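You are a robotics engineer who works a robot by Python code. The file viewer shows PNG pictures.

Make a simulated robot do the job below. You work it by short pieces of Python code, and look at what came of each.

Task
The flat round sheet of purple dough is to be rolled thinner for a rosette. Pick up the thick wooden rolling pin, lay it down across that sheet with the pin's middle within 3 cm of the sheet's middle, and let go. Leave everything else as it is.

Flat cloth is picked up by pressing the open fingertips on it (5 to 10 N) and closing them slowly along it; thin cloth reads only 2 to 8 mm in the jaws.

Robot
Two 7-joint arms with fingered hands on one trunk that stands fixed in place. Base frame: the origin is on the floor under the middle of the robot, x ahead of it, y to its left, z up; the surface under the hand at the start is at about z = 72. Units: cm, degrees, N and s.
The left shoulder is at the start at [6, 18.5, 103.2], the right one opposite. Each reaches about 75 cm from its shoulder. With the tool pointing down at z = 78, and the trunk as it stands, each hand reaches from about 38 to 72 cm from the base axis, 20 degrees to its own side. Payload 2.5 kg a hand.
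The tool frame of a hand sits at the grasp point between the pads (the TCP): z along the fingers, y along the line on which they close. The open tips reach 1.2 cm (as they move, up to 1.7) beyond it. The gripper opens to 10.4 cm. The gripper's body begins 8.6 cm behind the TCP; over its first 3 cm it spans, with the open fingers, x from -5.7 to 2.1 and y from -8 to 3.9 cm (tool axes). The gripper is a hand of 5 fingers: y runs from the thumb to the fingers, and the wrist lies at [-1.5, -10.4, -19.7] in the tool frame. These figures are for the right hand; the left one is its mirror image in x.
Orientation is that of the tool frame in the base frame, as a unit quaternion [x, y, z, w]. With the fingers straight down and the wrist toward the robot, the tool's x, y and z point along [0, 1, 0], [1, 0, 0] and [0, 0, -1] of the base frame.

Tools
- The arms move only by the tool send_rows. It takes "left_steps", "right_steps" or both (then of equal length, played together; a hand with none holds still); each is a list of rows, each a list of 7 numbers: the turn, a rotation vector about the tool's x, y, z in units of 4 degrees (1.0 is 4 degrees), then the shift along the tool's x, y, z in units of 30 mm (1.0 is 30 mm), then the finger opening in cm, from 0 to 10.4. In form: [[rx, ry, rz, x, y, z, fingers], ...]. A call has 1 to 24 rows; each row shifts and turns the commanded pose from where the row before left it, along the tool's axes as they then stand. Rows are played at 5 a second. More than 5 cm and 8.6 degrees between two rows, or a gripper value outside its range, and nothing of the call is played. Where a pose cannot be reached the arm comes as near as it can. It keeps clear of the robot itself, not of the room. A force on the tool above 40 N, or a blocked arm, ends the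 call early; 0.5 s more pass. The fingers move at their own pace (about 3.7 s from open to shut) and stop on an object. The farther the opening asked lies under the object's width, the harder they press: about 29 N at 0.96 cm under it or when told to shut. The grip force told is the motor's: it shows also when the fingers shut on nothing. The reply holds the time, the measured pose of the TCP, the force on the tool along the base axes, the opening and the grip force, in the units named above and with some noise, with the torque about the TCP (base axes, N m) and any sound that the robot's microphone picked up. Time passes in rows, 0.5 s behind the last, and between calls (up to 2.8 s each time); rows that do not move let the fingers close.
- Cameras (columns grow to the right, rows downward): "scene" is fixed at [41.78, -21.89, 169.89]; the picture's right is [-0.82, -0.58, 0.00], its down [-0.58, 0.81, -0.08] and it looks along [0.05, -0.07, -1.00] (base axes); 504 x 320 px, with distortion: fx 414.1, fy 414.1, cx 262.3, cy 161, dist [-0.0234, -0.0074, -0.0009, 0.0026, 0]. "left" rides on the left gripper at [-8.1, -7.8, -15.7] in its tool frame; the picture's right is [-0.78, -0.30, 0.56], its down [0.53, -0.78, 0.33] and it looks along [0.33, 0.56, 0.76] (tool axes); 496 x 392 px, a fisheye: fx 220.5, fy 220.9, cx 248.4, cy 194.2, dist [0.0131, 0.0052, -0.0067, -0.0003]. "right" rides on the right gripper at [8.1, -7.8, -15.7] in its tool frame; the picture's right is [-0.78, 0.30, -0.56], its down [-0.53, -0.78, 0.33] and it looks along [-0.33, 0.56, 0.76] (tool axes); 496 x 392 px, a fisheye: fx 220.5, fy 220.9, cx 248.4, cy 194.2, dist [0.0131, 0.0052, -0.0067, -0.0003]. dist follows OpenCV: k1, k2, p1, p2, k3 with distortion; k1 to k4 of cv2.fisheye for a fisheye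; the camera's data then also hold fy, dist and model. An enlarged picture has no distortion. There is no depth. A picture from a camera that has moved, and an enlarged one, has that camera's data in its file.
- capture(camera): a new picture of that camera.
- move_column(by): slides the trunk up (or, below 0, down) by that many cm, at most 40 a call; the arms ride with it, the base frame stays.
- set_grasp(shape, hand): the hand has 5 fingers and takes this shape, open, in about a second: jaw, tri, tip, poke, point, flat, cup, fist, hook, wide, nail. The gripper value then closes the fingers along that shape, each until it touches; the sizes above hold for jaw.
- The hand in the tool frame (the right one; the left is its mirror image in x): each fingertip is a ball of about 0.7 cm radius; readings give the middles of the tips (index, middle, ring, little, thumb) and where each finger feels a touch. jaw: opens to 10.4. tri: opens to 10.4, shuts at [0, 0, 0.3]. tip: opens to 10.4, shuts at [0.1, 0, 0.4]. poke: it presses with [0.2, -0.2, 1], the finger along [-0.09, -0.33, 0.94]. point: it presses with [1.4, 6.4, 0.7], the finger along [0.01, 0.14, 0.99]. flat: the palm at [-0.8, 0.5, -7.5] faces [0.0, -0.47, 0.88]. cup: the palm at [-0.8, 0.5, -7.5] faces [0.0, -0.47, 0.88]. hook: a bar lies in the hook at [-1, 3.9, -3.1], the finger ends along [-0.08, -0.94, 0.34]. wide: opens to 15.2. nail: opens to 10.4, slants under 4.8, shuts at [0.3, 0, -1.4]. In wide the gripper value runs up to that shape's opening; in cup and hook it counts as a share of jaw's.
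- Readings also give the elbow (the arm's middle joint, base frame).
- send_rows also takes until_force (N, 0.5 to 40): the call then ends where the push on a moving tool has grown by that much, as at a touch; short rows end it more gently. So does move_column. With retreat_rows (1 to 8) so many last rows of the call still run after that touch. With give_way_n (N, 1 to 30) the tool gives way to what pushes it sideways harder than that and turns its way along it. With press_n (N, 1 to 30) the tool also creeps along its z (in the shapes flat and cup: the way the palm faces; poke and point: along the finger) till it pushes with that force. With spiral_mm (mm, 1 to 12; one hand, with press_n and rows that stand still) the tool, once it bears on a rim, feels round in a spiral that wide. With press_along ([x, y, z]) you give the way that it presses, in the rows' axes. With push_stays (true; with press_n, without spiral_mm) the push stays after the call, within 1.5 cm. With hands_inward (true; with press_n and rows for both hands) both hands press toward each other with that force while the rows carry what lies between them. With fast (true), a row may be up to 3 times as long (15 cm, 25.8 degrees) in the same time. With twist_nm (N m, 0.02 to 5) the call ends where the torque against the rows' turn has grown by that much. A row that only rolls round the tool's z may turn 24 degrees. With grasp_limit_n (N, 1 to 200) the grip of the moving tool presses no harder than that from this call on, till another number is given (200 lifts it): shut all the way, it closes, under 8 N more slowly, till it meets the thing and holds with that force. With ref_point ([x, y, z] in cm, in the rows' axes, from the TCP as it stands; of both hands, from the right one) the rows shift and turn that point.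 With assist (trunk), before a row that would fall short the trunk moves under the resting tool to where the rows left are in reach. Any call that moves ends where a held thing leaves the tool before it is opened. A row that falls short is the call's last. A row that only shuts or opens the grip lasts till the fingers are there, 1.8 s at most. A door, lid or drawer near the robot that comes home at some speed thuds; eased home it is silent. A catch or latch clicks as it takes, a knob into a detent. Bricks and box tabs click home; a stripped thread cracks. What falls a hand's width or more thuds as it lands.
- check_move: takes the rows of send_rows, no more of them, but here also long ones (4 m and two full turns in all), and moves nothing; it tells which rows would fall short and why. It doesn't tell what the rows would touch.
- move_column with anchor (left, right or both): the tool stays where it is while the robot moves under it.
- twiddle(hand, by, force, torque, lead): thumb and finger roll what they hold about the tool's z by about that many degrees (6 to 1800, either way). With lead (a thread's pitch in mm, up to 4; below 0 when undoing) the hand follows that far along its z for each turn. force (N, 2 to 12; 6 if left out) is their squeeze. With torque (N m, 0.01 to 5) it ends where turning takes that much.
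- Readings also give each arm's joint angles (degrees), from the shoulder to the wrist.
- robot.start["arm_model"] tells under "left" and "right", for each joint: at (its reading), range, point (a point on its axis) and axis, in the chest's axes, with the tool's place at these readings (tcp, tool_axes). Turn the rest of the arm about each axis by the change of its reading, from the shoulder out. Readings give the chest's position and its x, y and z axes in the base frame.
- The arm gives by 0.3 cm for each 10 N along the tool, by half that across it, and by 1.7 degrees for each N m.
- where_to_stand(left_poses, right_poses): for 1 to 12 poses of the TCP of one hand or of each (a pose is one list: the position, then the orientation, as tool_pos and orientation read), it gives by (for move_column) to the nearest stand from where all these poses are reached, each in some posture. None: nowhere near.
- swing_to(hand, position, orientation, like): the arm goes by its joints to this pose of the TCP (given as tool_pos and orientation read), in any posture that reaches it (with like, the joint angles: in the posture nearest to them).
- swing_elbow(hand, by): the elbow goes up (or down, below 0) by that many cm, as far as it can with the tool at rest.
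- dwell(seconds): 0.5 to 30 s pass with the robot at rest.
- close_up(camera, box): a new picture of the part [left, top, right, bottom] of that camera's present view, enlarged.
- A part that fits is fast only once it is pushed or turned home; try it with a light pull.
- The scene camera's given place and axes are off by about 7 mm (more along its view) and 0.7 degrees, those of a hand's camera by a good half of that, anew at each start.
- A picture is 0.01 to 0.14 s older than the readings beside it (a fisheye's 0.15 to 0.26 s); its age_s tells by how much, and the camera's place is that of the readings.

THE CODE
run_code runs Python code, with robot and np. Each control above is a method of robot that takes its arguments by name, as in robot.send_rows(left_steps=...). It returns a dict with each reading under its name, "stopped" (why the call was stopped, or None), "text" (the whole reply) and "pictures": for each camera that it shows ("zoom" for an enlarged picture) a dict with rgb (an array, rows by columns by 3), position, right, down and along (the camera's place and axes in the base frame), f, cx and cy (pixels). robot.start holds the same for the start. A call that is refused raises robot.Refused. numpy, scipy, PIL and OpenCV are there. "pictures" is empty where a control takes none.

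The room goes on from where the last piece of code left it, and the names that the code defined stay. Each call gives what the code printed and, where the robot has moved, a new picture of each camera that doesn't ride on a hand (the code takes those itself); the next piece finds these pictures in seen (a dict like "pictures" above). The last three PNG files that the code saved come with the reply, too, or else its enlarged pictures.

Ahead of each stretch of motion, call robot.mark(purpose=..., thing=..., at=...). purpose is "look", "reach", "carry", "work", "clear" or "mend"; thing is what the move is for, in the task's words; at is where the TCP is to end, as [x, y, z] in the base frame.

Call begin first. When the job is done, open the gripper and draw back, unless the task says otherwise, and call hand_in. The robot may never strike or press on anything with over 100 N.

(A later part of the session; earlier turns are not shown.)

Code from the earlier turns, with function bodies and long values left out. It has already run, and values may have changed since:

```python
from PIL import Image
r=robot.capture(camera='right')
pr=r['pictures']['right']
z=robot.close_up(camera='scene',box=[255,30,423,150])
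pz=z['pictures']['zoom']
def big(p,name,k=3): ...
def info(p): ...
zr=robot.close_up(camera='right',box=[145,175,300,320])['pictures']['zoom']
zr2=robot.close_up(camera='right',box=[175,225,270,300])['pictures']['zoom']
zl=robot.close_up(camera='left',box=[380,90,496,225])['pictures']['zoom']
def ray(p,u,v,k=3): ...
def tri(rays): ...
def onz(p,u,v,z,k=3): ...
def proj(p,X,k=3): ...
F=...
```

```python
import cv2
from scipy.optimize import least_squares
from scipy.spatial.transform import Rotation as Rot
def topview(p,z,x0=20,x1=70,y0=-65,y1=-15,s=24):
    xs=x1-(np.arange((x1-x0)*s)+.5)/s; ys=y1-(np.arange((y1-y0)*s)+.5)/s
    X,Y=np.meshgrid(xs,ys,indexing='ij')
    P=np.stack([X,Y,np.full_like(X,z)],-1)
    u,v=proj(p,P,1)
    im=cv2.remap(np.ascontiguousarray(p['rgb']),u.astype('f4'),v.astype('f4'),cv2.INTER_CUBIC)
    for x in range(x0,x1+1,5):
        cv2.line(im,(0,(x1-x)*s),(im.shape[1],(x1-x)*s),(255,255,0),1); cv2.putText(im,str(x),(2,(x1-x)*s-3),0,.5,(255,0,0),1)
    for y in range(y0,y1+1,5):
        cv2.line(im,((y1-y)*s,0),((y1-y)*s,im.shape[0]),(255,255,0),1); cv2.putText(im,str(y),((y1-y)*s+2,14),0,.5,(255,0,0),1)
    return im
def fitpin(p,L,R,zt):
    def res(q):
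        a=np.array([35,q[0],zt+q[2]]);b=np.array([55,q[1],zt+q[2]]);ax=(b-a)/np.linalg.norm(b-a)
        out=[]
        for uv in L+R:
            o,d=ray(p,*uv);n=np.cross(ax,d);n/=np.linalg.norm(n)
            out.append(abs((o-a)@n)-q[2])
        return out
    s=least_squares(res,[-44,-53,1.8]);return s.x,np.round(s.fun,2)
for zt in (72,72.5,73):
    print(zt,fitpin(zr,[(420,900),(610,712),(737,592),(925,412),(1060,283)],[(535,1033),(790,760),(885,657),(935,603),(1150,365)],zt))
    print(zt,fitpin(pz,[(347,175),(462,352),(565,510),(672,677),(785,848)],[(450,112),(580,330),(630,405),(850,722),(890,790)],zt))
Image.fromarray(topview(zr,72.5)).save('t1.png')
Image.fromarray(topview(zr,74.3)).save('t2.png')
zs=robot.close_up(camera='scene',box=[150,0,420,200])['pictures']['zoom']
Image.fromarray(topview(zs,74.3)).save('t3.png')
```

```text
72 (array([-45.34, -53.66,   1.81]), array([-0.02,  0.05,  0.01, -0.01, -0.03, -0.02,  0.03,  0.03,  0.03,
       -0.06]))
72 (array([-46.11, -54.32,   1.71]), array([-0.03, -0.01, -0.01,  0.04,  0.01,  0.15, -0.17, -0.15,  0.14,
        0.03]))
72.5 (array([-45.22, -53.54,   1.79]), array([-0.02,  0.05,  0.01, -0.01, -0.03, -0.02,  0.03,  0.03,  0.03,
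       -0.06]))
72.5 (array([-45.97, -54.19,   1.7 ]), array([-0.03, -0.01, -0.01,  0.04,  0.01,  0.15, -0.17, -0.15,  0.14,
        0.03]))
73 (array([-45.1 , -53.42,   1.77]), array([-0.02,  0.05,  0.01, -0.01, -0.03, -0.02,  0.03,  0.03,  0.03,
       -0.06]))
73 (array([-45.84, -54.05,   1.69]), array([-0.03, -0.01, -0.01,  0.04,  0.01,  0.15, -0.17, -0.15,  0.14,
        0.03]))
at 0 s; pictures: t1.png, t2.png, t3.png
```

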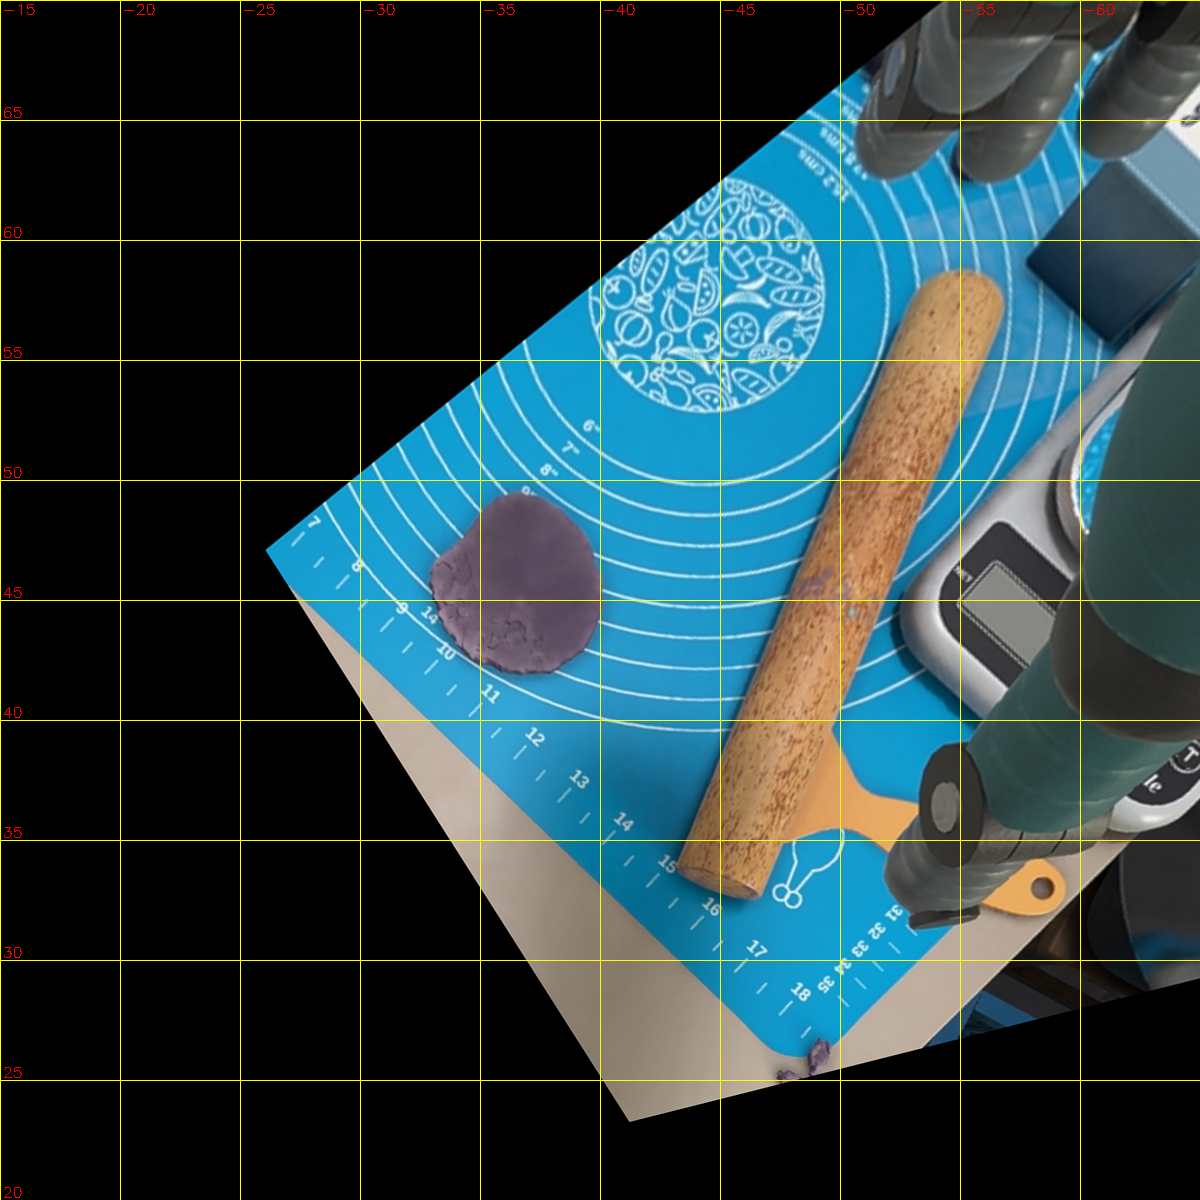

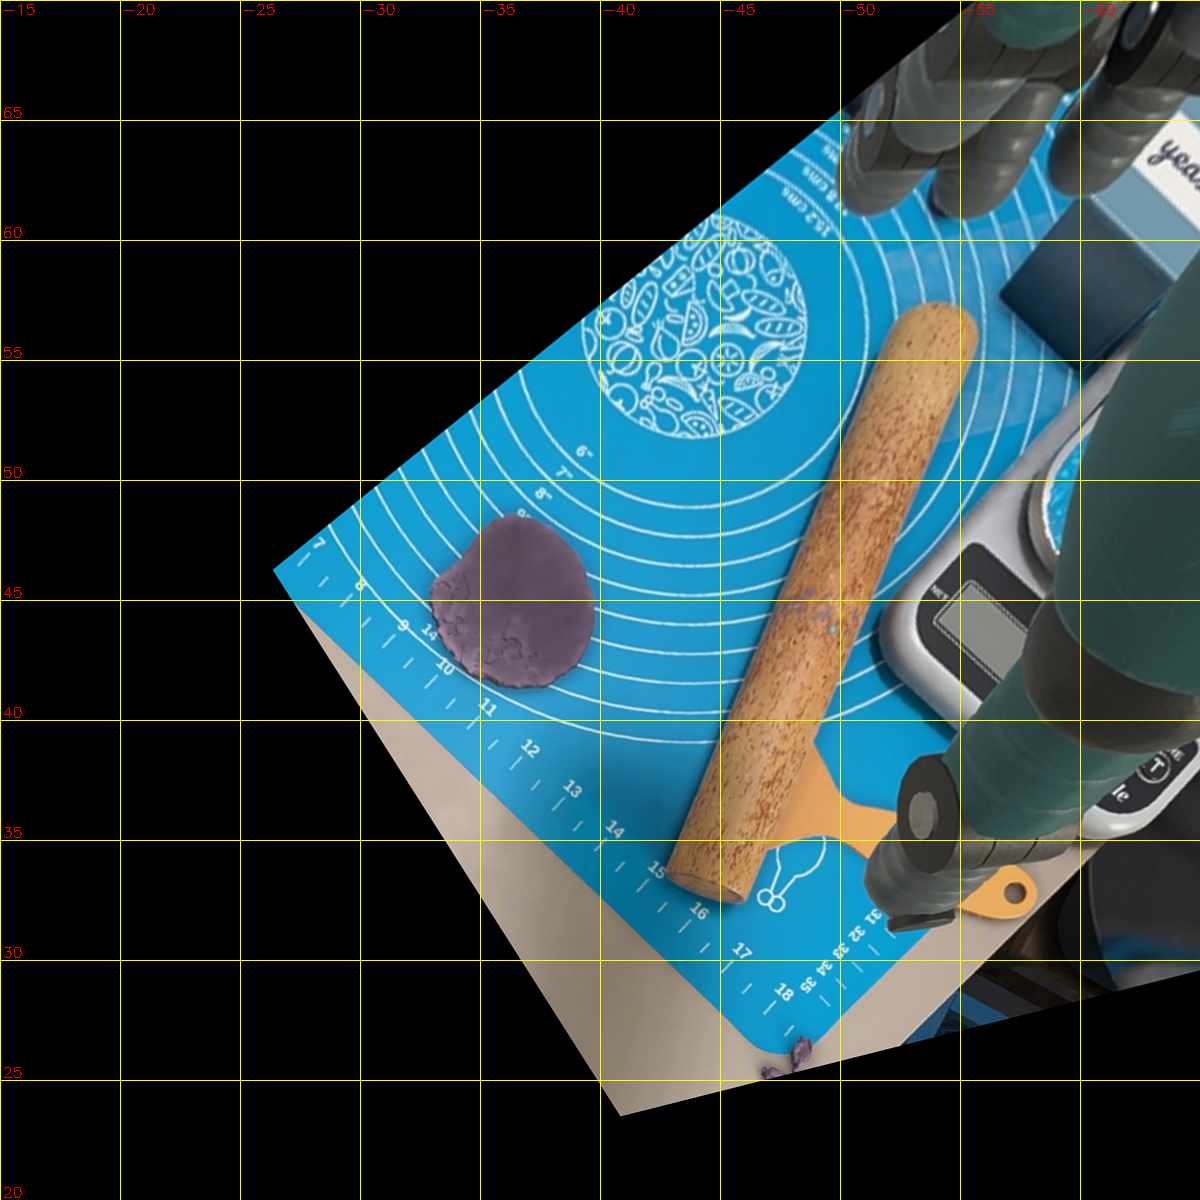

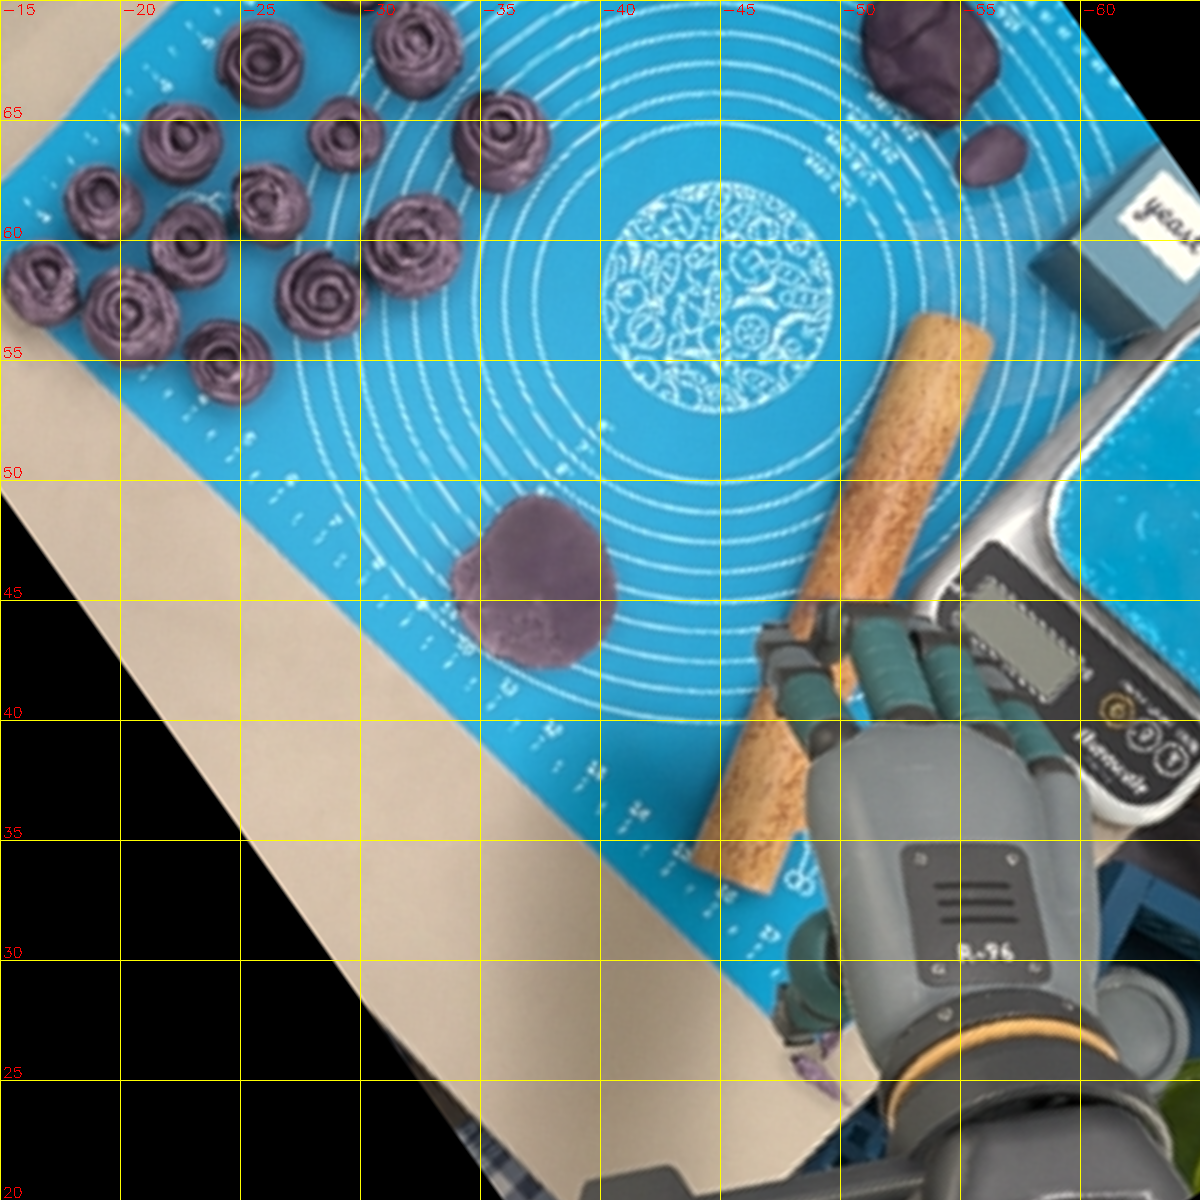

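```python
def Rdown(yaw,tiltx=0,tilty=0):
    a=np.radians(yaw); y=np.array([np.cos(a),np.sin(a),0]); z=np.array([0,0,-1.]); x=np.cross(y,z)
    return Rot.from_matrix(np.stack([x,y,z],1))*Rot.from_rotvec(np.radians([tiltx,tilty,0]))
def rows_from(p0,R0,poses):
    rows=[];p=np.array(p0,float);R=R0
    for q,Q,g in poses:
        rv=np.degrees((R.inv()*Q).as_rotvec())/4; sh=R.inv().apply(np.array(q)-p)/3
        rows.append([*map(float,rv),*map(float,sh),float(g)]);p=np.array(q,float);R=Q
    return rows
def pose(r): return np.array(r['right_tool_pos']),Rot.from_quat(r['right_orientation'])
p0,R0=pose(robot.start)
mid=np.array([44.65,-49.35,74.3]); sdir=np.array([np.cos(np.radians(-22.5)),np.sin(np.radians(-22.5)),0])
G=mid-2.6*sdir+[0,0,0.4]
for tx in (0,10,-10):
    Q=Rdown(67.5,tx)
    print(tx,Q.as_matrix()[:,2])
    print(robot.check_move(right_steps=rows_from(p0,R0,[(G+[0,0,8],Q,5.6),(G,Q,5.6),(G+[0,0,6],Q,3),([43.3,-35.7,75],Q,3)]))['text'])
    print(robot.where_to_stand(right_poses=[[*map(float,G),*map(float,Q.as_quat())],[*map(float,G+[0,0,8]),*map(float,Q.as_quat())]])['text'])
```

```text
0 [ 0.  0. -1.]
every row is in reach
right fingertips at the last pose, as now bent (base frame): [[44.8, -29.9, 74.8], [46.4, -30.5, 74.7], [48.0, -31.1, 75.1], [49.3, -31.9, 77.0], [40.9, -41.0, 74.9]]
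by: None
10 [-0.07 -0.16 -0.98]
every row is in reach
right fingertips at the last pose, as now bent (base frame): [[44.7, -30.1, 73.8], [46.3, -30.6, 73.6], [47.9, -31.2, 74.0], [49.4, -31.7, 75.9], [40.9, -40.9, 75.9]]
by: None
-10 [ 0.07  0.16 -0.98]
right hand would fall short: row 1, 2, 3 (row 1: the arm is stretched; short by 0.8 cm and 3.0 degrees; another posture of the arm reaches the last pose; with assist the robot looks for a place from which the rows are in reach)
right fingertips at the last pose, as now bent (base frame): [[44.8, -30.0, 75.8], [46.4, -30.5, 75.7], [47.9, -31.2, 76.1], [49.1, -32.3, 77.9], [40.9, -40.9, 73.8]]
by: None
at 0 s; pictures: scene
```

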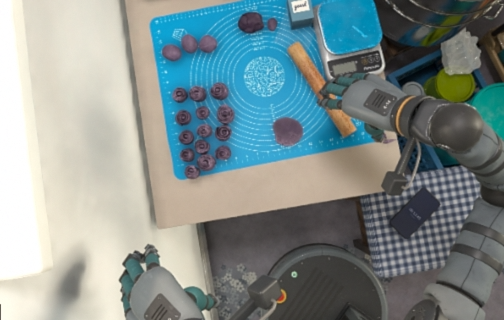

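```python
def fray(p,u,v,k=3):
    u=(u+0.5)/k-0.5; v=(v+0.5)/k-0.5
    K=np.array([[p['f'],0,p['cx']],[0,p['fy'],p['cy']],[0,0,1]])
    pt=np.array([[[u,v]]],float)
    n=(cv2.fisheye.undistortPoints(pt,K,np.array(p['dist'])) if p['model']=='fisheye' else cv2.undistortPoints(pt,K,np.array(p['dist'])))[0,0]
    d=p['right']*n[0]+p['down']*n[1]+p['along']; return np.array(p['position'],float),d/np.linalg.norm(d)
ps=seen['scene']
def at(r,z): o,d=r; return o+d*(z-o[2])/d[2]
for z in (60,70,75,80,85,90):
    print(z,'scene bands',at(fray(ps,1290,82),z),at(fray(ps,1300,42),z),'| right bands',at(fray(pr,845,960),z),at(fray(pr,893,960),z),at(fray(pr,962,960),z),'knob',at(fray(pr,1105,980),z))
a=robot.close_up(camera='right',box=[230,240,400,392])['pictures']['zoom']; big(a,'a.png',2)
b=robot.close_up(camera='scene',box=[340,0,504,110])['pictures']['zoom']; big(b,'b.png',2)
```

```text
60 scene bands [ 30.94 -85.88  60.  ] [ 32.28 -89.6   60.  ] | right bands [ 35.06 -81.21  60.  ] [ 36.68 -88.15  60.  ] [  39.2  -100.16   60.  ] knob [  42.67 -140.05   60.  ]
70 scene bands [ 31.93 -80.06  70.  ] [ 33.15 -83.44  70.  ] | right bands [ 33.83 -72.06  70.  ] [ 35.13 -77.68  70.  ] [ 37.18 -87.42  70.  ] knob [  39.99 -119.76   70.  ]
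75 scene bands [ 32.42 -77.14  75.  ] [ 33.58 -80.36  75.  ] | right bands [ 33.21 -67.48  75.  ] [ 34.36 -72.45  75.  ] [ 36.17 -81.05  75.  ] knob [  38.65 -109.62   75.  ]
80 scene bands [ 32.92 -74.23  80.  ] [ 34.01 -77.28  80.  ] | right bands [ 32.59 -62.9   80.  ] [ 33.59 -67.22  80.  ] [ 35.16 -74.68  80.  ] knob [ 37.32 -99.47  80.  ]
85 scene bands [ 33.41 -71.32  85.  ] [ 34.44 -74.2   85.  ] | right bands [ 31.97 -58.33  85.  ] [ 32.82 -61.99  85.  ] [ 34.15 -68.31  85.  ] knob [ 35.98 -89.33  85.  ]
90 scene bands [ 33.9  -68.41  90.  ] [ 34.87 -71.12  90.  ] | right bands [ 31.35 -53.75  90.  ] [ 32.05 -56.75  90.  ] [ 33.14 -61.95  90.  ] knob [ 34.64 -79.19  90.  ]
at 0 s; pictures: a.png, b.png
```

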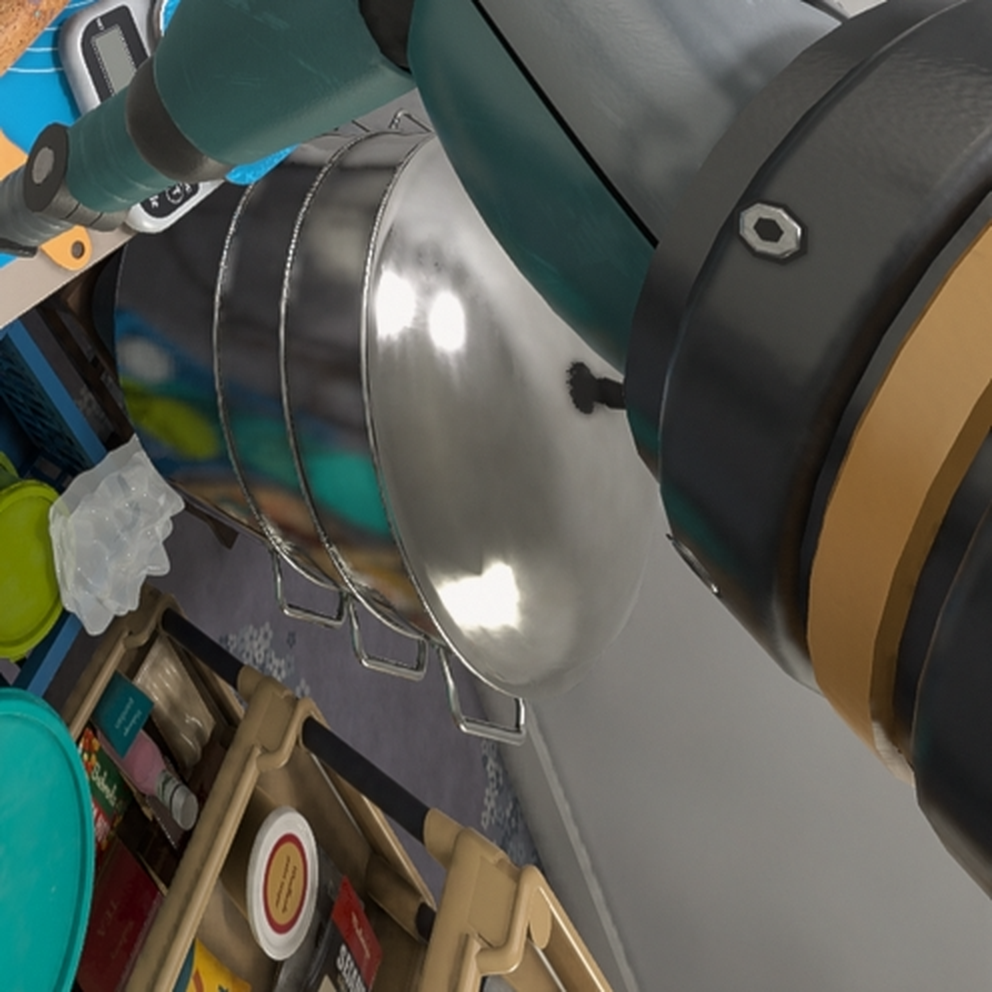

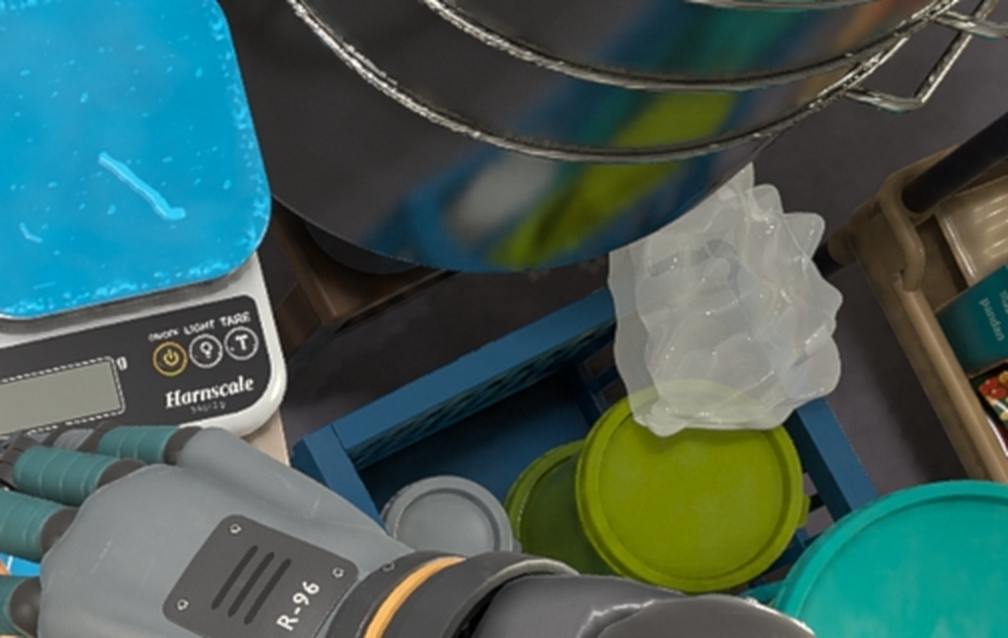

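```python
def ease(t): return t*t*(3-2*t)
def path(p0,R0,p1,R1,g0,g1,n):
    rv=(R0.inv()*R1).as_rotvec(); out=[]
    for i in range(1,n+1):
        e=ease(i/n); out.append((np.array(p0)+(np.array(p1)-p0)*e,R0*Rot.from_rotvec(rv*e),g0+(g1-g0)*min(1,i/(n-2))))
    return out
Q=Rdown(67.5)
P1=G+[0,0,6.5]
ctrl=P1+[0,0,7]
n=16; poses=[]; rv=(R0.inv()*Q).as_rotvec()
for i in range(1,n+1):
    e=ease(i/n); poses.append(((1-e)**2*p0+2*e*(1-e)*ctrl+e*e*P1,R0*Rot.from_rotvec(rv*e),max(5.6,10.4-0.4*i)))
rows=rows_from(p0,R0,poses)
c=robot.check_move(right_steps=rows)['text']; print(c)
if c.startswith('every'):
    robot.mark(purpose='reach',thing='thick wooden rolling pin',at=[float(v) for v in G])
    r=robot.send_rows(right_steps=rows); print(r['text'])
    pr2=robot.capture(camera='right')['pictures']['right']; big(pr2,'r.png'); info(pr2)
    z2=robot.close_up(camera='right',box=[140,110,340,310])['pictures']['zoom']; big(z2,'z2.png'); info(z2)
```

```text
right hand would fall short: row 14, 15 (row 14: joint 1, 5 at its end (1 is at the shoulder); short by 0.7 cm and 3.0 degrees; another posture of the arm reaches the last pose; with assist the robot looks for a place from which the rows are in reach)
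right fingertips at the last pose, as now bent (base frame): [[43.7, -42.6, 81.0], [45.4, -43.1, 80.9], [46.9, -43.8, 81.3], [48.2, -44.5, 83.2], [39.8, -53.6, 81.1]]
at 0 s; pictures: scene
```

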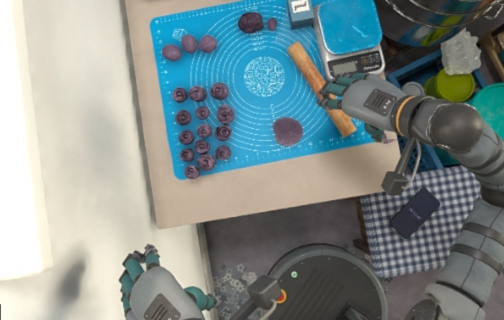

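```python
M=robot.start['arm_model']['right']
cp=np.array(robot.start['chest position']); cA=np.array(robot.start['chest axes']).T
rng=np.array(M['range']); q0=np.array(M['at'])
def fk(q,dz=0):
    R=np.eye(3);t=np.zeros(3);pts=[]
    for i in range(7):
        pt=np.array(M['point'][i]);ax=np.array(M['axis'][i]);ax/=np.linalg.norm(ax)
        pts.append(cp+cA@(R@pt+t)+[0,0,dz])
        Ri=Rot.from_rotvec(ax*np.radians(q[i]-q0[i])).as_matrix()
        t=R@(pt-Ri@pt)+t;R=R@Ri
    return cp+cA@(R@M['tcp']+t)+[0,0,dz],Rot.from_matrix(cA@R@np.array(M['tool_axes']).T),pts
print(fk(q0)[0])
def ik(P,Q,qi,q1=None,dz=0):
    def res(q):
        p,R,_=fk(q,dz); e=[*(p-P),*np.degrees((R.inv()*Q).as_rotvec())/3]
        if q1 is not None: e.append((q[0]-q1)*.05)
        return e
    s=least_squares(res,np.clip(qi,rng[:,0]+1,rng[:,1]-1),bounds=(rng[:,0],rng[:,1])); return s.x,np.linalg.norm(s.fun[:6])
for tx in (0,6,12):
  for P in (G+[0,0,6.5],G):
    print('tilt',tx,P)
    for q1 in (-60,-30,0,30,60,90,120,150):
        q,e=ik(P,Rdown(67.5,tx),q0,q1); print('  ',np.round(q),round(e,2),fk(q)[2][3])
```

```text
[ 36.02 -40.51  97.35]
tilt 0 [ 42.25 -48.36  81.2 ]
   [  43.   59.    0.   51.   80. -106.  -90.] 2.36 [ 16.87 -41.65  94.53]
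   [  48.   57.    0.   47.   75. -108.  -92.] 1.84 [ 18.19 -41.13  94.92]
   [  53.   55.    0.   42.   69. -110.  -94.] 1.33 [ 19.42 -40.65  95.56]
   [  58.   54.    0.   36.   64. -111.  -98.] 0.82 [ 20.66 -40.18  96.53]
   [  66.   52.   -0.   26.   55. -111. -103.] 0.26 [ 22.07 -39.65  98.3 ]
   [  90.   59. -106.   19.  140.  -96. -107.] 0.0 [ 21.52 -40.61 102.72]
   [ 105.   61. -143.   31.  164.  -88. -110.] 0.52 [ 20.15 -41.41 105.49]
   [ 111.   63. -147.   37.  163.  -84. -109.] 0.93 [ 19.11 -41.92 106.38]
tilt 0 [ 42.25 -48.36  74.7 ]
   [ 37.  56.   0.  47.  79. -99. -96.] 2.29 [ 16.69 -40.87  92.5 ]
   [  42.   54.    0.   42.   74. -101.  -98.] 1.81 [ 17.95 -40.42  92.92]
   [  47.   53.    0.   37.   69. -102. -101.] 1.34 [ 19.24 -39.99  93.61]
   [  53.   51.    0.   29.   63. -103. -105.] 0.86 [ 20.67 -39.54  94.76]
   [  64.   50.   -0.   16.   54. -102. -112.] 0.37 [ 22.51 -39.04  97.29]
   [  83.   56. -126.   17.  164.  -89. -116.] 0.4 [ 22.11 -39.97 100.11]
   [  91.   61. -134.   30.  164.  -81. -114.] 0.93 [ 20.45 -41.31 102.23]
   [  99.   63. -141.   39.  164.  -76. -113.] 1.51 [ 19.33 -42.   103.7 ]
tilt 6 [ 42.25 -48.36  81.2 ]
   [  44.   58.    0.   55.   73. -107.  -87.] 2.12 [ 17.41 -41.27  94.23]
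   [  48.   56.    0.   51.   69. -109.  -90.] 1.62 [ 18.6  -40.77  94.58]
   [  52.   54.    0.   47.   64. -111.  -92.] 1.13 [ 19.71 -40.31  95.11]
   [  57.   52.    0.   41.   60. -112.  -95.] 0.63 [ 20.82 -39.86  95.88]
   [  62.   51.   -0.   34.   54. -112.  -99.] 0.07 [ 22.04 -39.36  97.13]
   [ 90.  64. -95.  33. 125. -92. -99.] 0.0 [ 19.61 -41.84 103.07]
   [ 110.   60. -147.   36.  159.  -84. -106.] 0.22 [ 20.11 -41.29 106.69]
   [ 114.   63. -147.   42.  155.  -80. -104.] 0.7 [ 18.9  -41.91 107.24]
tilt 6 [ 42.25 -48.36  74.7 ]
   [ 37.  55.   0.  51.  73. -99. -93.] 2.03 [ 16.92 -40.58  92.16]
   [  41.   53.    0.   47.   69. -101.  -95.] 1.56 [ 18.08 -40.14  92.49]
   [  46.   52.    0.   42.   65. -103.  -98.] 1.08 [ 19.27 -39.71  93.04]
   [  51.   50.    0.   36.   60. -104. -101.] 0.57 [ 20.56 -39.26  93.92]
   [  60.   54.  -25.   26.   78.  -98. -103.] 0.0 [ 21.21 -39.81  96.56]
   [  90.   57. -133.   26.  160.  -82. -112.] 0.0 [ 21.77 -40.4  101.9 ]
   [  99.   60. -145.   37.  164.  -76. -111.] 0.61 [ 20.71 -41.16 103.94]
   [ 102.   61. -147.   41.  163.  -73. -111.] 0.94 [ 20.06 -41.54 104.6 ]
tilt 12 [ 42.25 -48.36  81.2 ]
   [  45.   56.    0.   58.   66. -109.  -86.] 1.92 [ 18.09 -40.76  93.86]
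   [  48.   54.    0.   55.   63. -110.  -88.] 1.44 [ 19.13 -40.3   94.17]
   [  52.   52.    0.   51.   59. -112.  -90.] 0.98 [ 20.11 -39.86  94.62]
   [  55.   51.   -0.   47.   55. -113.  -92.] 0.51 [ 21.08 -39.44  95.24]
   [  60.   53.   -9.   41.   60. -110.  -93.] 0.0 [ 21.3  -39.79  96.7 ]
   [ 90.  66. -92.  41. 116. -90. -92.] 0.0 [ 18.9  -42.24 103.19]
   [ 114.   60. -147.   43.  150.  -80. -101.] 0.11 [ 19.81 -41.32 107.63]
   [ 117.   62. -147.   47.  147.  -77.  -99.] 0.54 [ 18.81 -41.82 107.97]
tilt 12 [ 42.25 -48.36  74.7 ]
   [  37.   54.    0.   55.   66. -100.  -90.] 1.82 [ 17.3  -40.17  91.73]
   [  41.   52.   -0.   51.   63. -102.  -92.] 1.36 [ 18.34 -39.74  92.01]
   [  44.   51.    0.   47.   60. -103.  -94.] 0.9 [ 19.4  -39.33  92.45]
   [  49.   49.   -0.   42.   56. -104.  -97.] 0.41 [ 20.52 -38.91  93.11]
   [ 60.  59. -44.  37.  90. -92. -95.] 0.0 [ 19.66 -40.97  97.05]
   [  90.   62. -116.   37.  137.  -78. -101.] 0.0 [ 20.24 -41.45 102.37]
   [ 103.   59. -147.   41.  158.  -72. -106.] 0.31 [ 20.86 -41.01 104.92]
   [ 106.   61. -147.   46.  154.  -69. -105.] 0.73 [ 20.   -41.51 105.44]
at 0 s; pictures: none, as the robot has not moved
```

```python
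Q=Rdown(67.5,8)
P1=G+[0,0,6.0]
ctrl=P1+[0,0,6]
n=16; poses=[]; rv=(R0.inv()*Q).as_rotvec()
for i in range(1,n+1):
    e=ease(i/n); poses.append(((1-e)**2*p0+2*e*(1-e)*ctrl+e*e*P1,R0*Rot.from_rotvec(rv*e),max(5.6,10.4-0.4*i)))
rows=rows_from(p0,R0,poses)
c=robot.check_move(right_steps=rows_from(p0,R0,poses+[(G+[0,0,h],Q,5.6) for h in (4,2,0,-1)]))['text']; print(c)
if c.startswith('every'):
    robot.mark(purpose='reach',thing='thick wooden rolling pin',at=[float(v) for v in G])
    r=robot.send_rows(right_steps=rows); print(r['text'])
    pr2=robot.capture(camera='right')['pictures']['right']; big(pr2,'r.png'); info(pr2)
    z2=robot.close_up(camera='right',box=[140,110,340,310])['pictures']['zoom']; big(z2,'z2.png'); info(z2)
```

```text
right hand would fall short: row 17, 18, 19, 20 (row 17: joint 1, 5 at its end (1 is at the shoulder); short by 1.1 cm and 0.0 degrees; another posture of the arm reaches the last pose; with assist the robot looks for a place from which the rows are in reach)
right fingertips at the last pose, as now bent (base frame): [[43.7, -42.7, 72.7], [45.3, -43.2, 72.6], [46.9, -43.8, 73.0], [48.3, -44.3, 74.9], [39.8, -53.6, 74.4]]
at 0 s; pictures: scene
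```

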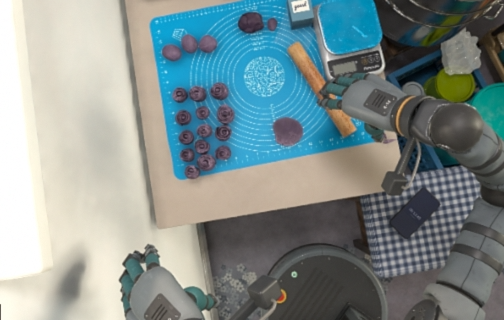

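```python
def mk(Q,P1,n,lag,hc):
    ctrl=P1+[0,0,hc] if hc is not None else (p0+P1)/2
    rv=(R0.inv()*Q).as_rotvec(); poses=[]
    for i in range(1,n+1):
        e=ease(i/n); er=ease((i/n)**lag)
        poses.append(((1-e)**2*p0+2*e*(1-e)*ctrl+e*e*P1,R0*Rot.from_rotvec(rv*er),max(5.6,10.4-0.4*i)))
    return poses
for tx in (8,12):
  Qt=Rdown(67.5,tx)
  for hc in (None,12,6):
    for lag in (0.8,1,1.3,1.7):
        ps_=mk(Qt,P1,16,lag,hc)
        c=robot.check_move(right_steps=rows_from(p0,R0,ps_+[(G+[0,0,h],Qt,5.6) for h in (4,2,0,-1)]))['text']
        print(tx,hc,lag,c.split('\n')[0][:150])
```

```text
8 None 0.8 right hand would fall short: row 17, 18, 19, 20 (row 17: joint 1, 5 at its end (1 is at the shoulder); short by 1.1 cm and 0.0 degrees; another postur
8 None 1 right hand would fall short: row 17, 18, 19, 20 (row 17: joint 1, 5 at its end (1 is at the shoulder); short by 1.1 cm and 0.0 degrees; another postur
8 None 1.3 right hand would fall short: row 17, 18, 19, 20 (row 17: joint 1, 5 at its end (1 is at the shoulder); short by 1.1 cm and 0.0 degrees; another postur
8 None 1.7 every row is in reach
8 12 0.8 right hand would fall short: row 17, 18, 19, 20 (row 17: joint 1, 5 at its end (1 is at the shoulder); short by 1.1 cm and 0.0 degrees; another postur
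8 12 1 right hand would fall short: row 17, 18, 19, 20 (row 17: joint 1, 5 at its end (1 is at the shoulder); short by 1.1 cm and 0.0 degrees; another postur
8 12 1.3 right hand would fall short: row 17, 18, 19, 20 (row 17: joint 1, 5 at its end (1 is at the shoulder); short by 1.1 cm and 0.0 degrees; another postur
8 12 1.7 right hand would fall short: row 17, 18, 19, 20 (row 17: joint 1, 5 at its end (1 is at the shoulder); short by 1.1 cm and 0.0 degrees; another postur
8 6 0.8 right hand would fall short: row 17, 18, 19, 20 (row 17: joint 1, 5 at its end (1 is at the shoulder); short by 1.1 cm and 0.0 degrees; another postur
8 6 1 right hand would fall short: row 17, 18, 19, 20 (row 17: joint 1, 5 at its end (1 is at the shoulder); short by 1.1 cm and 0.0 degrees; another postur
8 6 1.3 right hand would fall short: row 17, 18, 19, 20 (row 17: joint 1, 5 at its end (1 is at the shoulder); short by 1.1 cm and 0.0 degrees; another postur
8 6 1.7 right hand would fall short: row 17, 18, 19, 20 (row 17: joint 1, 5 at its end (1 is at the shoulder); short by 1.1 cm and 0.0 degrees; another postur
12 None 0.8 right hand would fall short: row 18, 19, 20 (row 18: joint 1, 5 at its end (1 is at the shoulder); short by 1.1 cm and 0.0 degrees; another posture of
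12 None 1 right hand would fall short: row 18, 19, 20 (row 18: joint 1, 5 at its end (1 is at the shoulder); short by 1.1 cm and 0.0 degrees; another posture of
12 None 1.3 right hand would fall short: row 18, 19, 20 (row 18: joint 1, 5 at its end (1 is at the shoulder); short by 1.1 cm and 0.0 degrees; another posture of
12 None 1.7 right hand would fall short: row 18, 19, 20 (row 18: joint 1, 5 at its end (1 is at the shoulder); short by 1.1 cm and 0.0 degrees; another posture of
12 12 0.8 right hand would fall short: row 18, 19, 20 (row 18: joint 1, 5 at its end (1 is at the shoulder); short by 1.1 cm and 0.0 degrees; another posture of
12 12 1 right hand would fall short: row 18, 19, 20 (row 18: joint 1, 5 at its end (1 is at the shoulder); short by 1.1 cm and 0.0 degrees; another posture of
12 12 1.3 right hand would fall short: row 18, 19, 20 (row 18: joint 1, 5 at its end (1 is at the shoulder); short by 1.1 cm and 0.0 degrees; another posture of
12 12 1.7 right hand would fall short: row 18, 19, 20 (row 18: joint 1, 5 at its end (1 is at the shoulder); short by 1.1 cm and 0.0 degrees; another posture of
12 6 0.8 right hand would fall short: row 18, 19, 20 (row 18: joint 1, 5 at its end (1 is at the shoulder); short by 1.1 cm and 0.0 degrees; another posture of
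12 6 1 right hand would fall short: row 18, 19, 20 (row 18: joint 1, 5 at its end (1 is at the shoulder); short by 1.1 cm and 0.0 degrees; another posture of
12 6 1.3 right hand would fall short: row 18, 19, 20 (row 18: joint 1, 5 at its end (1 is at the shoulder); short by 1.1 cm and 0.0 degrees; another posture of
12 6 1.7 right hand would fall short: row 18, 19, 20 (row 18: joint 1, 5 at its end (1 is at the shoulder); short by 1.1 cm and 0.0 degrees; another posture of
at 0 s; pictures: scene
```

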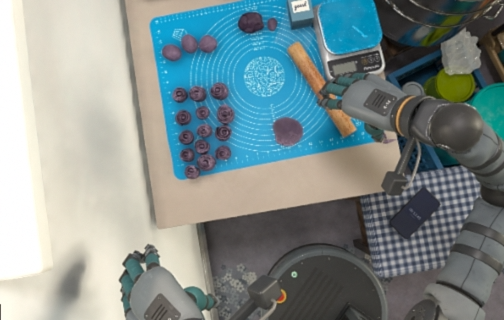

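```python
P1=G+[0,0,9.0]
for q1 in (62,66,70,80,90):
    q,e=ik(P1,Q,np.array([65,55,-30,35,80,-100,-97.]),q1)
    print(np.round(q),round(e,2))
    for t in np.linspace(0,1,7):
        p,R,pts=fk(q0+(q-q0)*t); print('   ',p,R.as_matrix()[:,2],'elbow',pts[3],'wrist',pts[5])
```

```text
[  65.   51.   -3.   37.   54. -115.  -95.] 0.08
    [ 36.02 -40.51  97.35] [ 0. -0. -1.] elbow [  7.45 -45.18  99.27] wrist [ 25.54 -41.98 117.06]
    [ 36.51 -45.68  95.68] [-0.01 -0.03 -1.  ] elbow [  8.77 -44.73  97.39] wrist [ 26.51 -47.47 115.61]
    [ 37.02 -49.2   92.84] [-0.05 -0.05 -1.  ] elbow [ 10.8  -44.07  95.96] wrist [ 28.04 -51.92 113.15]
    [ 37.9  -50.92  89.57] [-0.08 -0.06 -1.  ] elbow [ 13.37 -43.21  95.19] wrist [ 30.37 -54.99 110.24]
    [ 39.2  -51.06  86.62] [-0.09 -0.09 -0.99] elbow [ 16.29 -42.15  95.22] wrist [ 33.46 -56.58 107.53]
    [ 40.74 -50.02  84.55] [-0.08 -0.11 -0.99] elbow [ 19.31 -40.91  96.14] wrist [ 37.03 -56.78 105.55]
    [ 42.21 -48.32  83.68] [-0.05 -0.13 -0.99] elbow [ 22.17 -39.49  97.97] wrist [ 40.64 -55.87 104.69]
[  66.   51.   -4.   36.   54. -115.  -96.] 0.0
    [ 36.02 -40.51  97.35] [ 0. -0. -1.] elbow [  7.45 -45.18  99.27] wrist [ 25.54 -41.98 117.06]
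    [ 36.54 -45.72  95.67] [-0.01 -0.03 -1.  ] elbow [  8.79 -44.72  97.39] wrist [ 26.54 -47.53 115.6 ]
    [ 37.07 -49.24  92.8 ] [-0.05 -0.04 -1.  ] elbow [ 10.84 -44.07  95.98] wrist [ 28.1  -52.02 113.11]
    [ 37.97 -50.96  89.51] [-0.08 -0.06 -1.  ] elbow [ 13.44 -43.2   95.24] wrist [ 30.46 -55.1  110.18]
    [ 39.29 -51.08  86.56] [-0.09 -0.08 -0.99] elbow [ 16.38 -42.15  95.32] wrist [ 33.58 -56.68 107.46]
    [ 40.82 -50.04  84.52] [-0.09 -0.11 -0.99] elbow [ 19.41 -40.9   96.3 ] wrist [ 37.16 -56.86 105.51]
    [ 42.25 -48.36  83.7 ] [-0.05 -0.13 -0.99] elbow [ 22.26 -39.48  98.2 ] wrist [ 40.73 -55.94 104.69]
[  70.   59.  -31.   36.   79. -107.  -92.] 0.0
    [ 36.02 -40.51  97.35] [ 0. -0. -1.] elbow [  7.45 -45.18  99.27] wrist [ 25.54 -41.98 117.06]
    [ 36.79 -43.83  94.67] [-0.06  0.01 -1.  ] elbow [  8.86 -44.82  97.86] wrist [ 27.8  -46.88 114.93]
    [ 37.76 -45.99  91.51] [-0.1   0.   -0.99] elbow [ 10.8  -44.31  96.89] wrist [ 30.36 -50.71 112.08]
    [ 38.94 -47.14  88.4 ] [-0.13 -0.02 -0.99] elbow [ 13.14 -43.67  96.51] wrist [ 33.2  -53.31 109.12]
    [ 40.21 -47.61  85.84] [-0.13 -0.05 -0.99] elbow [ 15.69 -42.89  96.84] wrist [ 36.1  -54.81 106.62]
    [ 41.38 -47.88  84.19] [-0.1  -0.09 -0.99] elbow [ 18.24 -41.99  97.93] wrist [ 38.73 -55.55 105.04]
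    [ 42.25 -48.36  83.7 ] [-0.05 -0.13 -0.99] elbow [ 20.58 -40.98  99.77] wrist [ 40.73 -55.94 104.69]
[  80.   63.  -61.   36.  101. -100.  -92.] 0.0
    [ 36.02 -40.51  97.35] [ 0. -0. -1.] elbow [  7.45 -45.18  99.27] wrist [ 25.54 -41.98 117.06]
    [ 37.   -42.13  93.74] [-0.09  0.03 -1.  ] elbow [  9.05 -44.86  98.17] wrist [ 28.94 -46.27 114.19]
    [ 38.2  -43.    90.17] [-0.15  0.04 -0.99] elbow [ 11.07 -44.42  97.55] wrist [ 32.37 -49.43 110.79]
    [ 39.48 -43.52  87.04] [-0.18  0.03 -0.98] elbow [ 13.35 -43.87  97.56] wrist [ 35.61 -51.53 107.56]
    [ 40.7  -44.24  84.68] [-0.17 -0.   -0.99] elbow [ 15.68 -43.23  98.28] wrist [ 38.31 -52.98 105.14]
    [ 41.68 -45.72  83.45] [-0.13 -0.06 -0.99] elbow [ 17.84 -42.53  99.72] wrist [ 40.13 -54.3  104.05]
    [ 42.25 -48.36  83.7 ] [-0.05 -0.13 -0.99] elbow [ 19.62 -41.8  101.84] wrist [ 40.73 -55.94 104.69]
[ 90.  65. -85.  36. 115. -96. -94.] 0.0
    [ 36.02 -40.51  97.35] [ 0. -0. -1.] elbow [  7.45 -45.18  99.27] wrist [ 25.54 -41.98 117.06]
    [ 37.11 -40.88  93.  ] [-0.12  0.05 -0.99] elbow [  9.25 -44.85  98.26] wrist [ 29.74 -45.84 113.53]
    [ 38.36 -40.74  89.08] [-0.19  0.07 -0.98] elbow [ 11.44 -44.4   97.82] wrist [ 33.79 -48.44 109.58]
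    [ 39.64 -40.74  85.84] [-0.22  0.07 -0.97] elbow [ 13.79 -43.85  98.1 ] wrist [ 37.29 -50.11 106.02]
    [ 40.82 -41.62  83.58] [-0.21  0.03 -0.98] elbow [ 16.06 -43.24  99.16] wrist [ 39.85 -51.52 103.62]
    [ 41.77 -44.03  82.68] [-0.15 -0.03 -0.99] elbow [ 17.99 -42.61 100.97] wrist [ 41.11 -53.35 103.  ]
    [ 42.25 -48.36  83.7 ] [-0.05 -0.13 -0.99] elbow [ 19.32 -42.01 103.45] wrist [ 40.73 -55.94 104.69]
at 0 s; pictures: none, as the robot has not moved
```

```python
q,e=ik(P1,Q,np.array([65,55,-30,35,80,-100,-97.]),71)
robot.mark(purpose='reach',thing='thick wooden rolling pin',at=[float(v) for v in G])
r=robot.swing_to(hand='right',position=[float(v) for v in P1],orientation=[float(v) for v in Q.as_quat()],like=[float(v) for v in q]); print(r['text'])
pr2=robot.capture(camera='right')['pictures']['right']; big(pr2,'r.png'); info(pr2)
z2=robot.close_up(camera='right',box=[130,100,350,320])['pictures']['zoom']; big(z2,'z2.png'); info(z2)
```

```text
time: 2.9
left_tool_pos: [43.87, -4.77, 110.1]
left_orientation: [0.708, 0.707, 0.0, -0.001]
left_force: [-0.4, 0.5, -0.8]
left_moment: [0.03, -0.02, 0.01]
left_opening: 10.36
left_grasp_force: 0.2
left_shape: jaw
left_fingertips: [[-0.72, 5.75, 0.32], [1.11, 5.89, 0.37], [2.86, 6.0, 0.0], [4.32, 5.67, -1.9], [0.02, -5.87, 0.22]]
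left_joint angles: [128.4, 7.1, -80.5, 76.5, 89.0, -99.7, 69.5]
left_elbow: [26.86, 20.13, 120.32]
right_tool_pos: [42.41, -48.64, 83.66]
right_orientation: [0.195, 0.978, -0.07, -0.014]
right_force: [0.0, -0.2, 1.1]
right_moment: [0.03, -0.04, 0.05]
right_opening: 10.38
right_grasp_force: 0.1
right_shape: jaw
right_fingertips: [[0.67, 5.79, 0.35], [-1.12, 5.96, 0.46], [-2.84, 5.92, 0.02], [-4.35, 5.66, -1.92], [-0.01, -5.91, 0.18]]
right_joint angles: [68.5, 59.0, -28.6, 38.6, 78.4, -108.2, -91.0]
right_elbow: [20.47, -41.2, 99.23]
trunk travel left (down, up): [-58.7, 26.3]
chest position: [0.46, -0.18, 103.21]
chest axes: [[1.0, 0.0, -0.0037], [0.0, 1.0, 0.0024], [0.0037, -0.0024, 1.0]]
{'position': array([ 32.8 , -50.62, 100.4 ]), 'right': array([0.86, 0.05, 0.51]), 'down': array([ 0.18, -0.96, -0.22]), 'along': array([ 0.48,  0.28, -0.83]), 'f': 220.5, 'cx': 248.4, 'cy': 194.2, 'fy': 220.9, 'dist': array([ 0.01,  0.01, -0.01, -0.  ]), 'model': 'fisheye', 'age_s': 0.226} (392, 496, 3)
{'position': array([ 32.8 , -50.62, 100.4 ]), 'right': array([0.86, 0.05, 0.51]), 'down': array([ 0.18, -0.96, -0.22]), 'along': array([ 0.48,  0.28, -0.83]), 'f': 402.3, 'cx': 270.8, 'cy': 205.5, 'age_s': 0.226} (496, 496, 3)
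at 3 s; pictures: scene, r.png, z2.png
```

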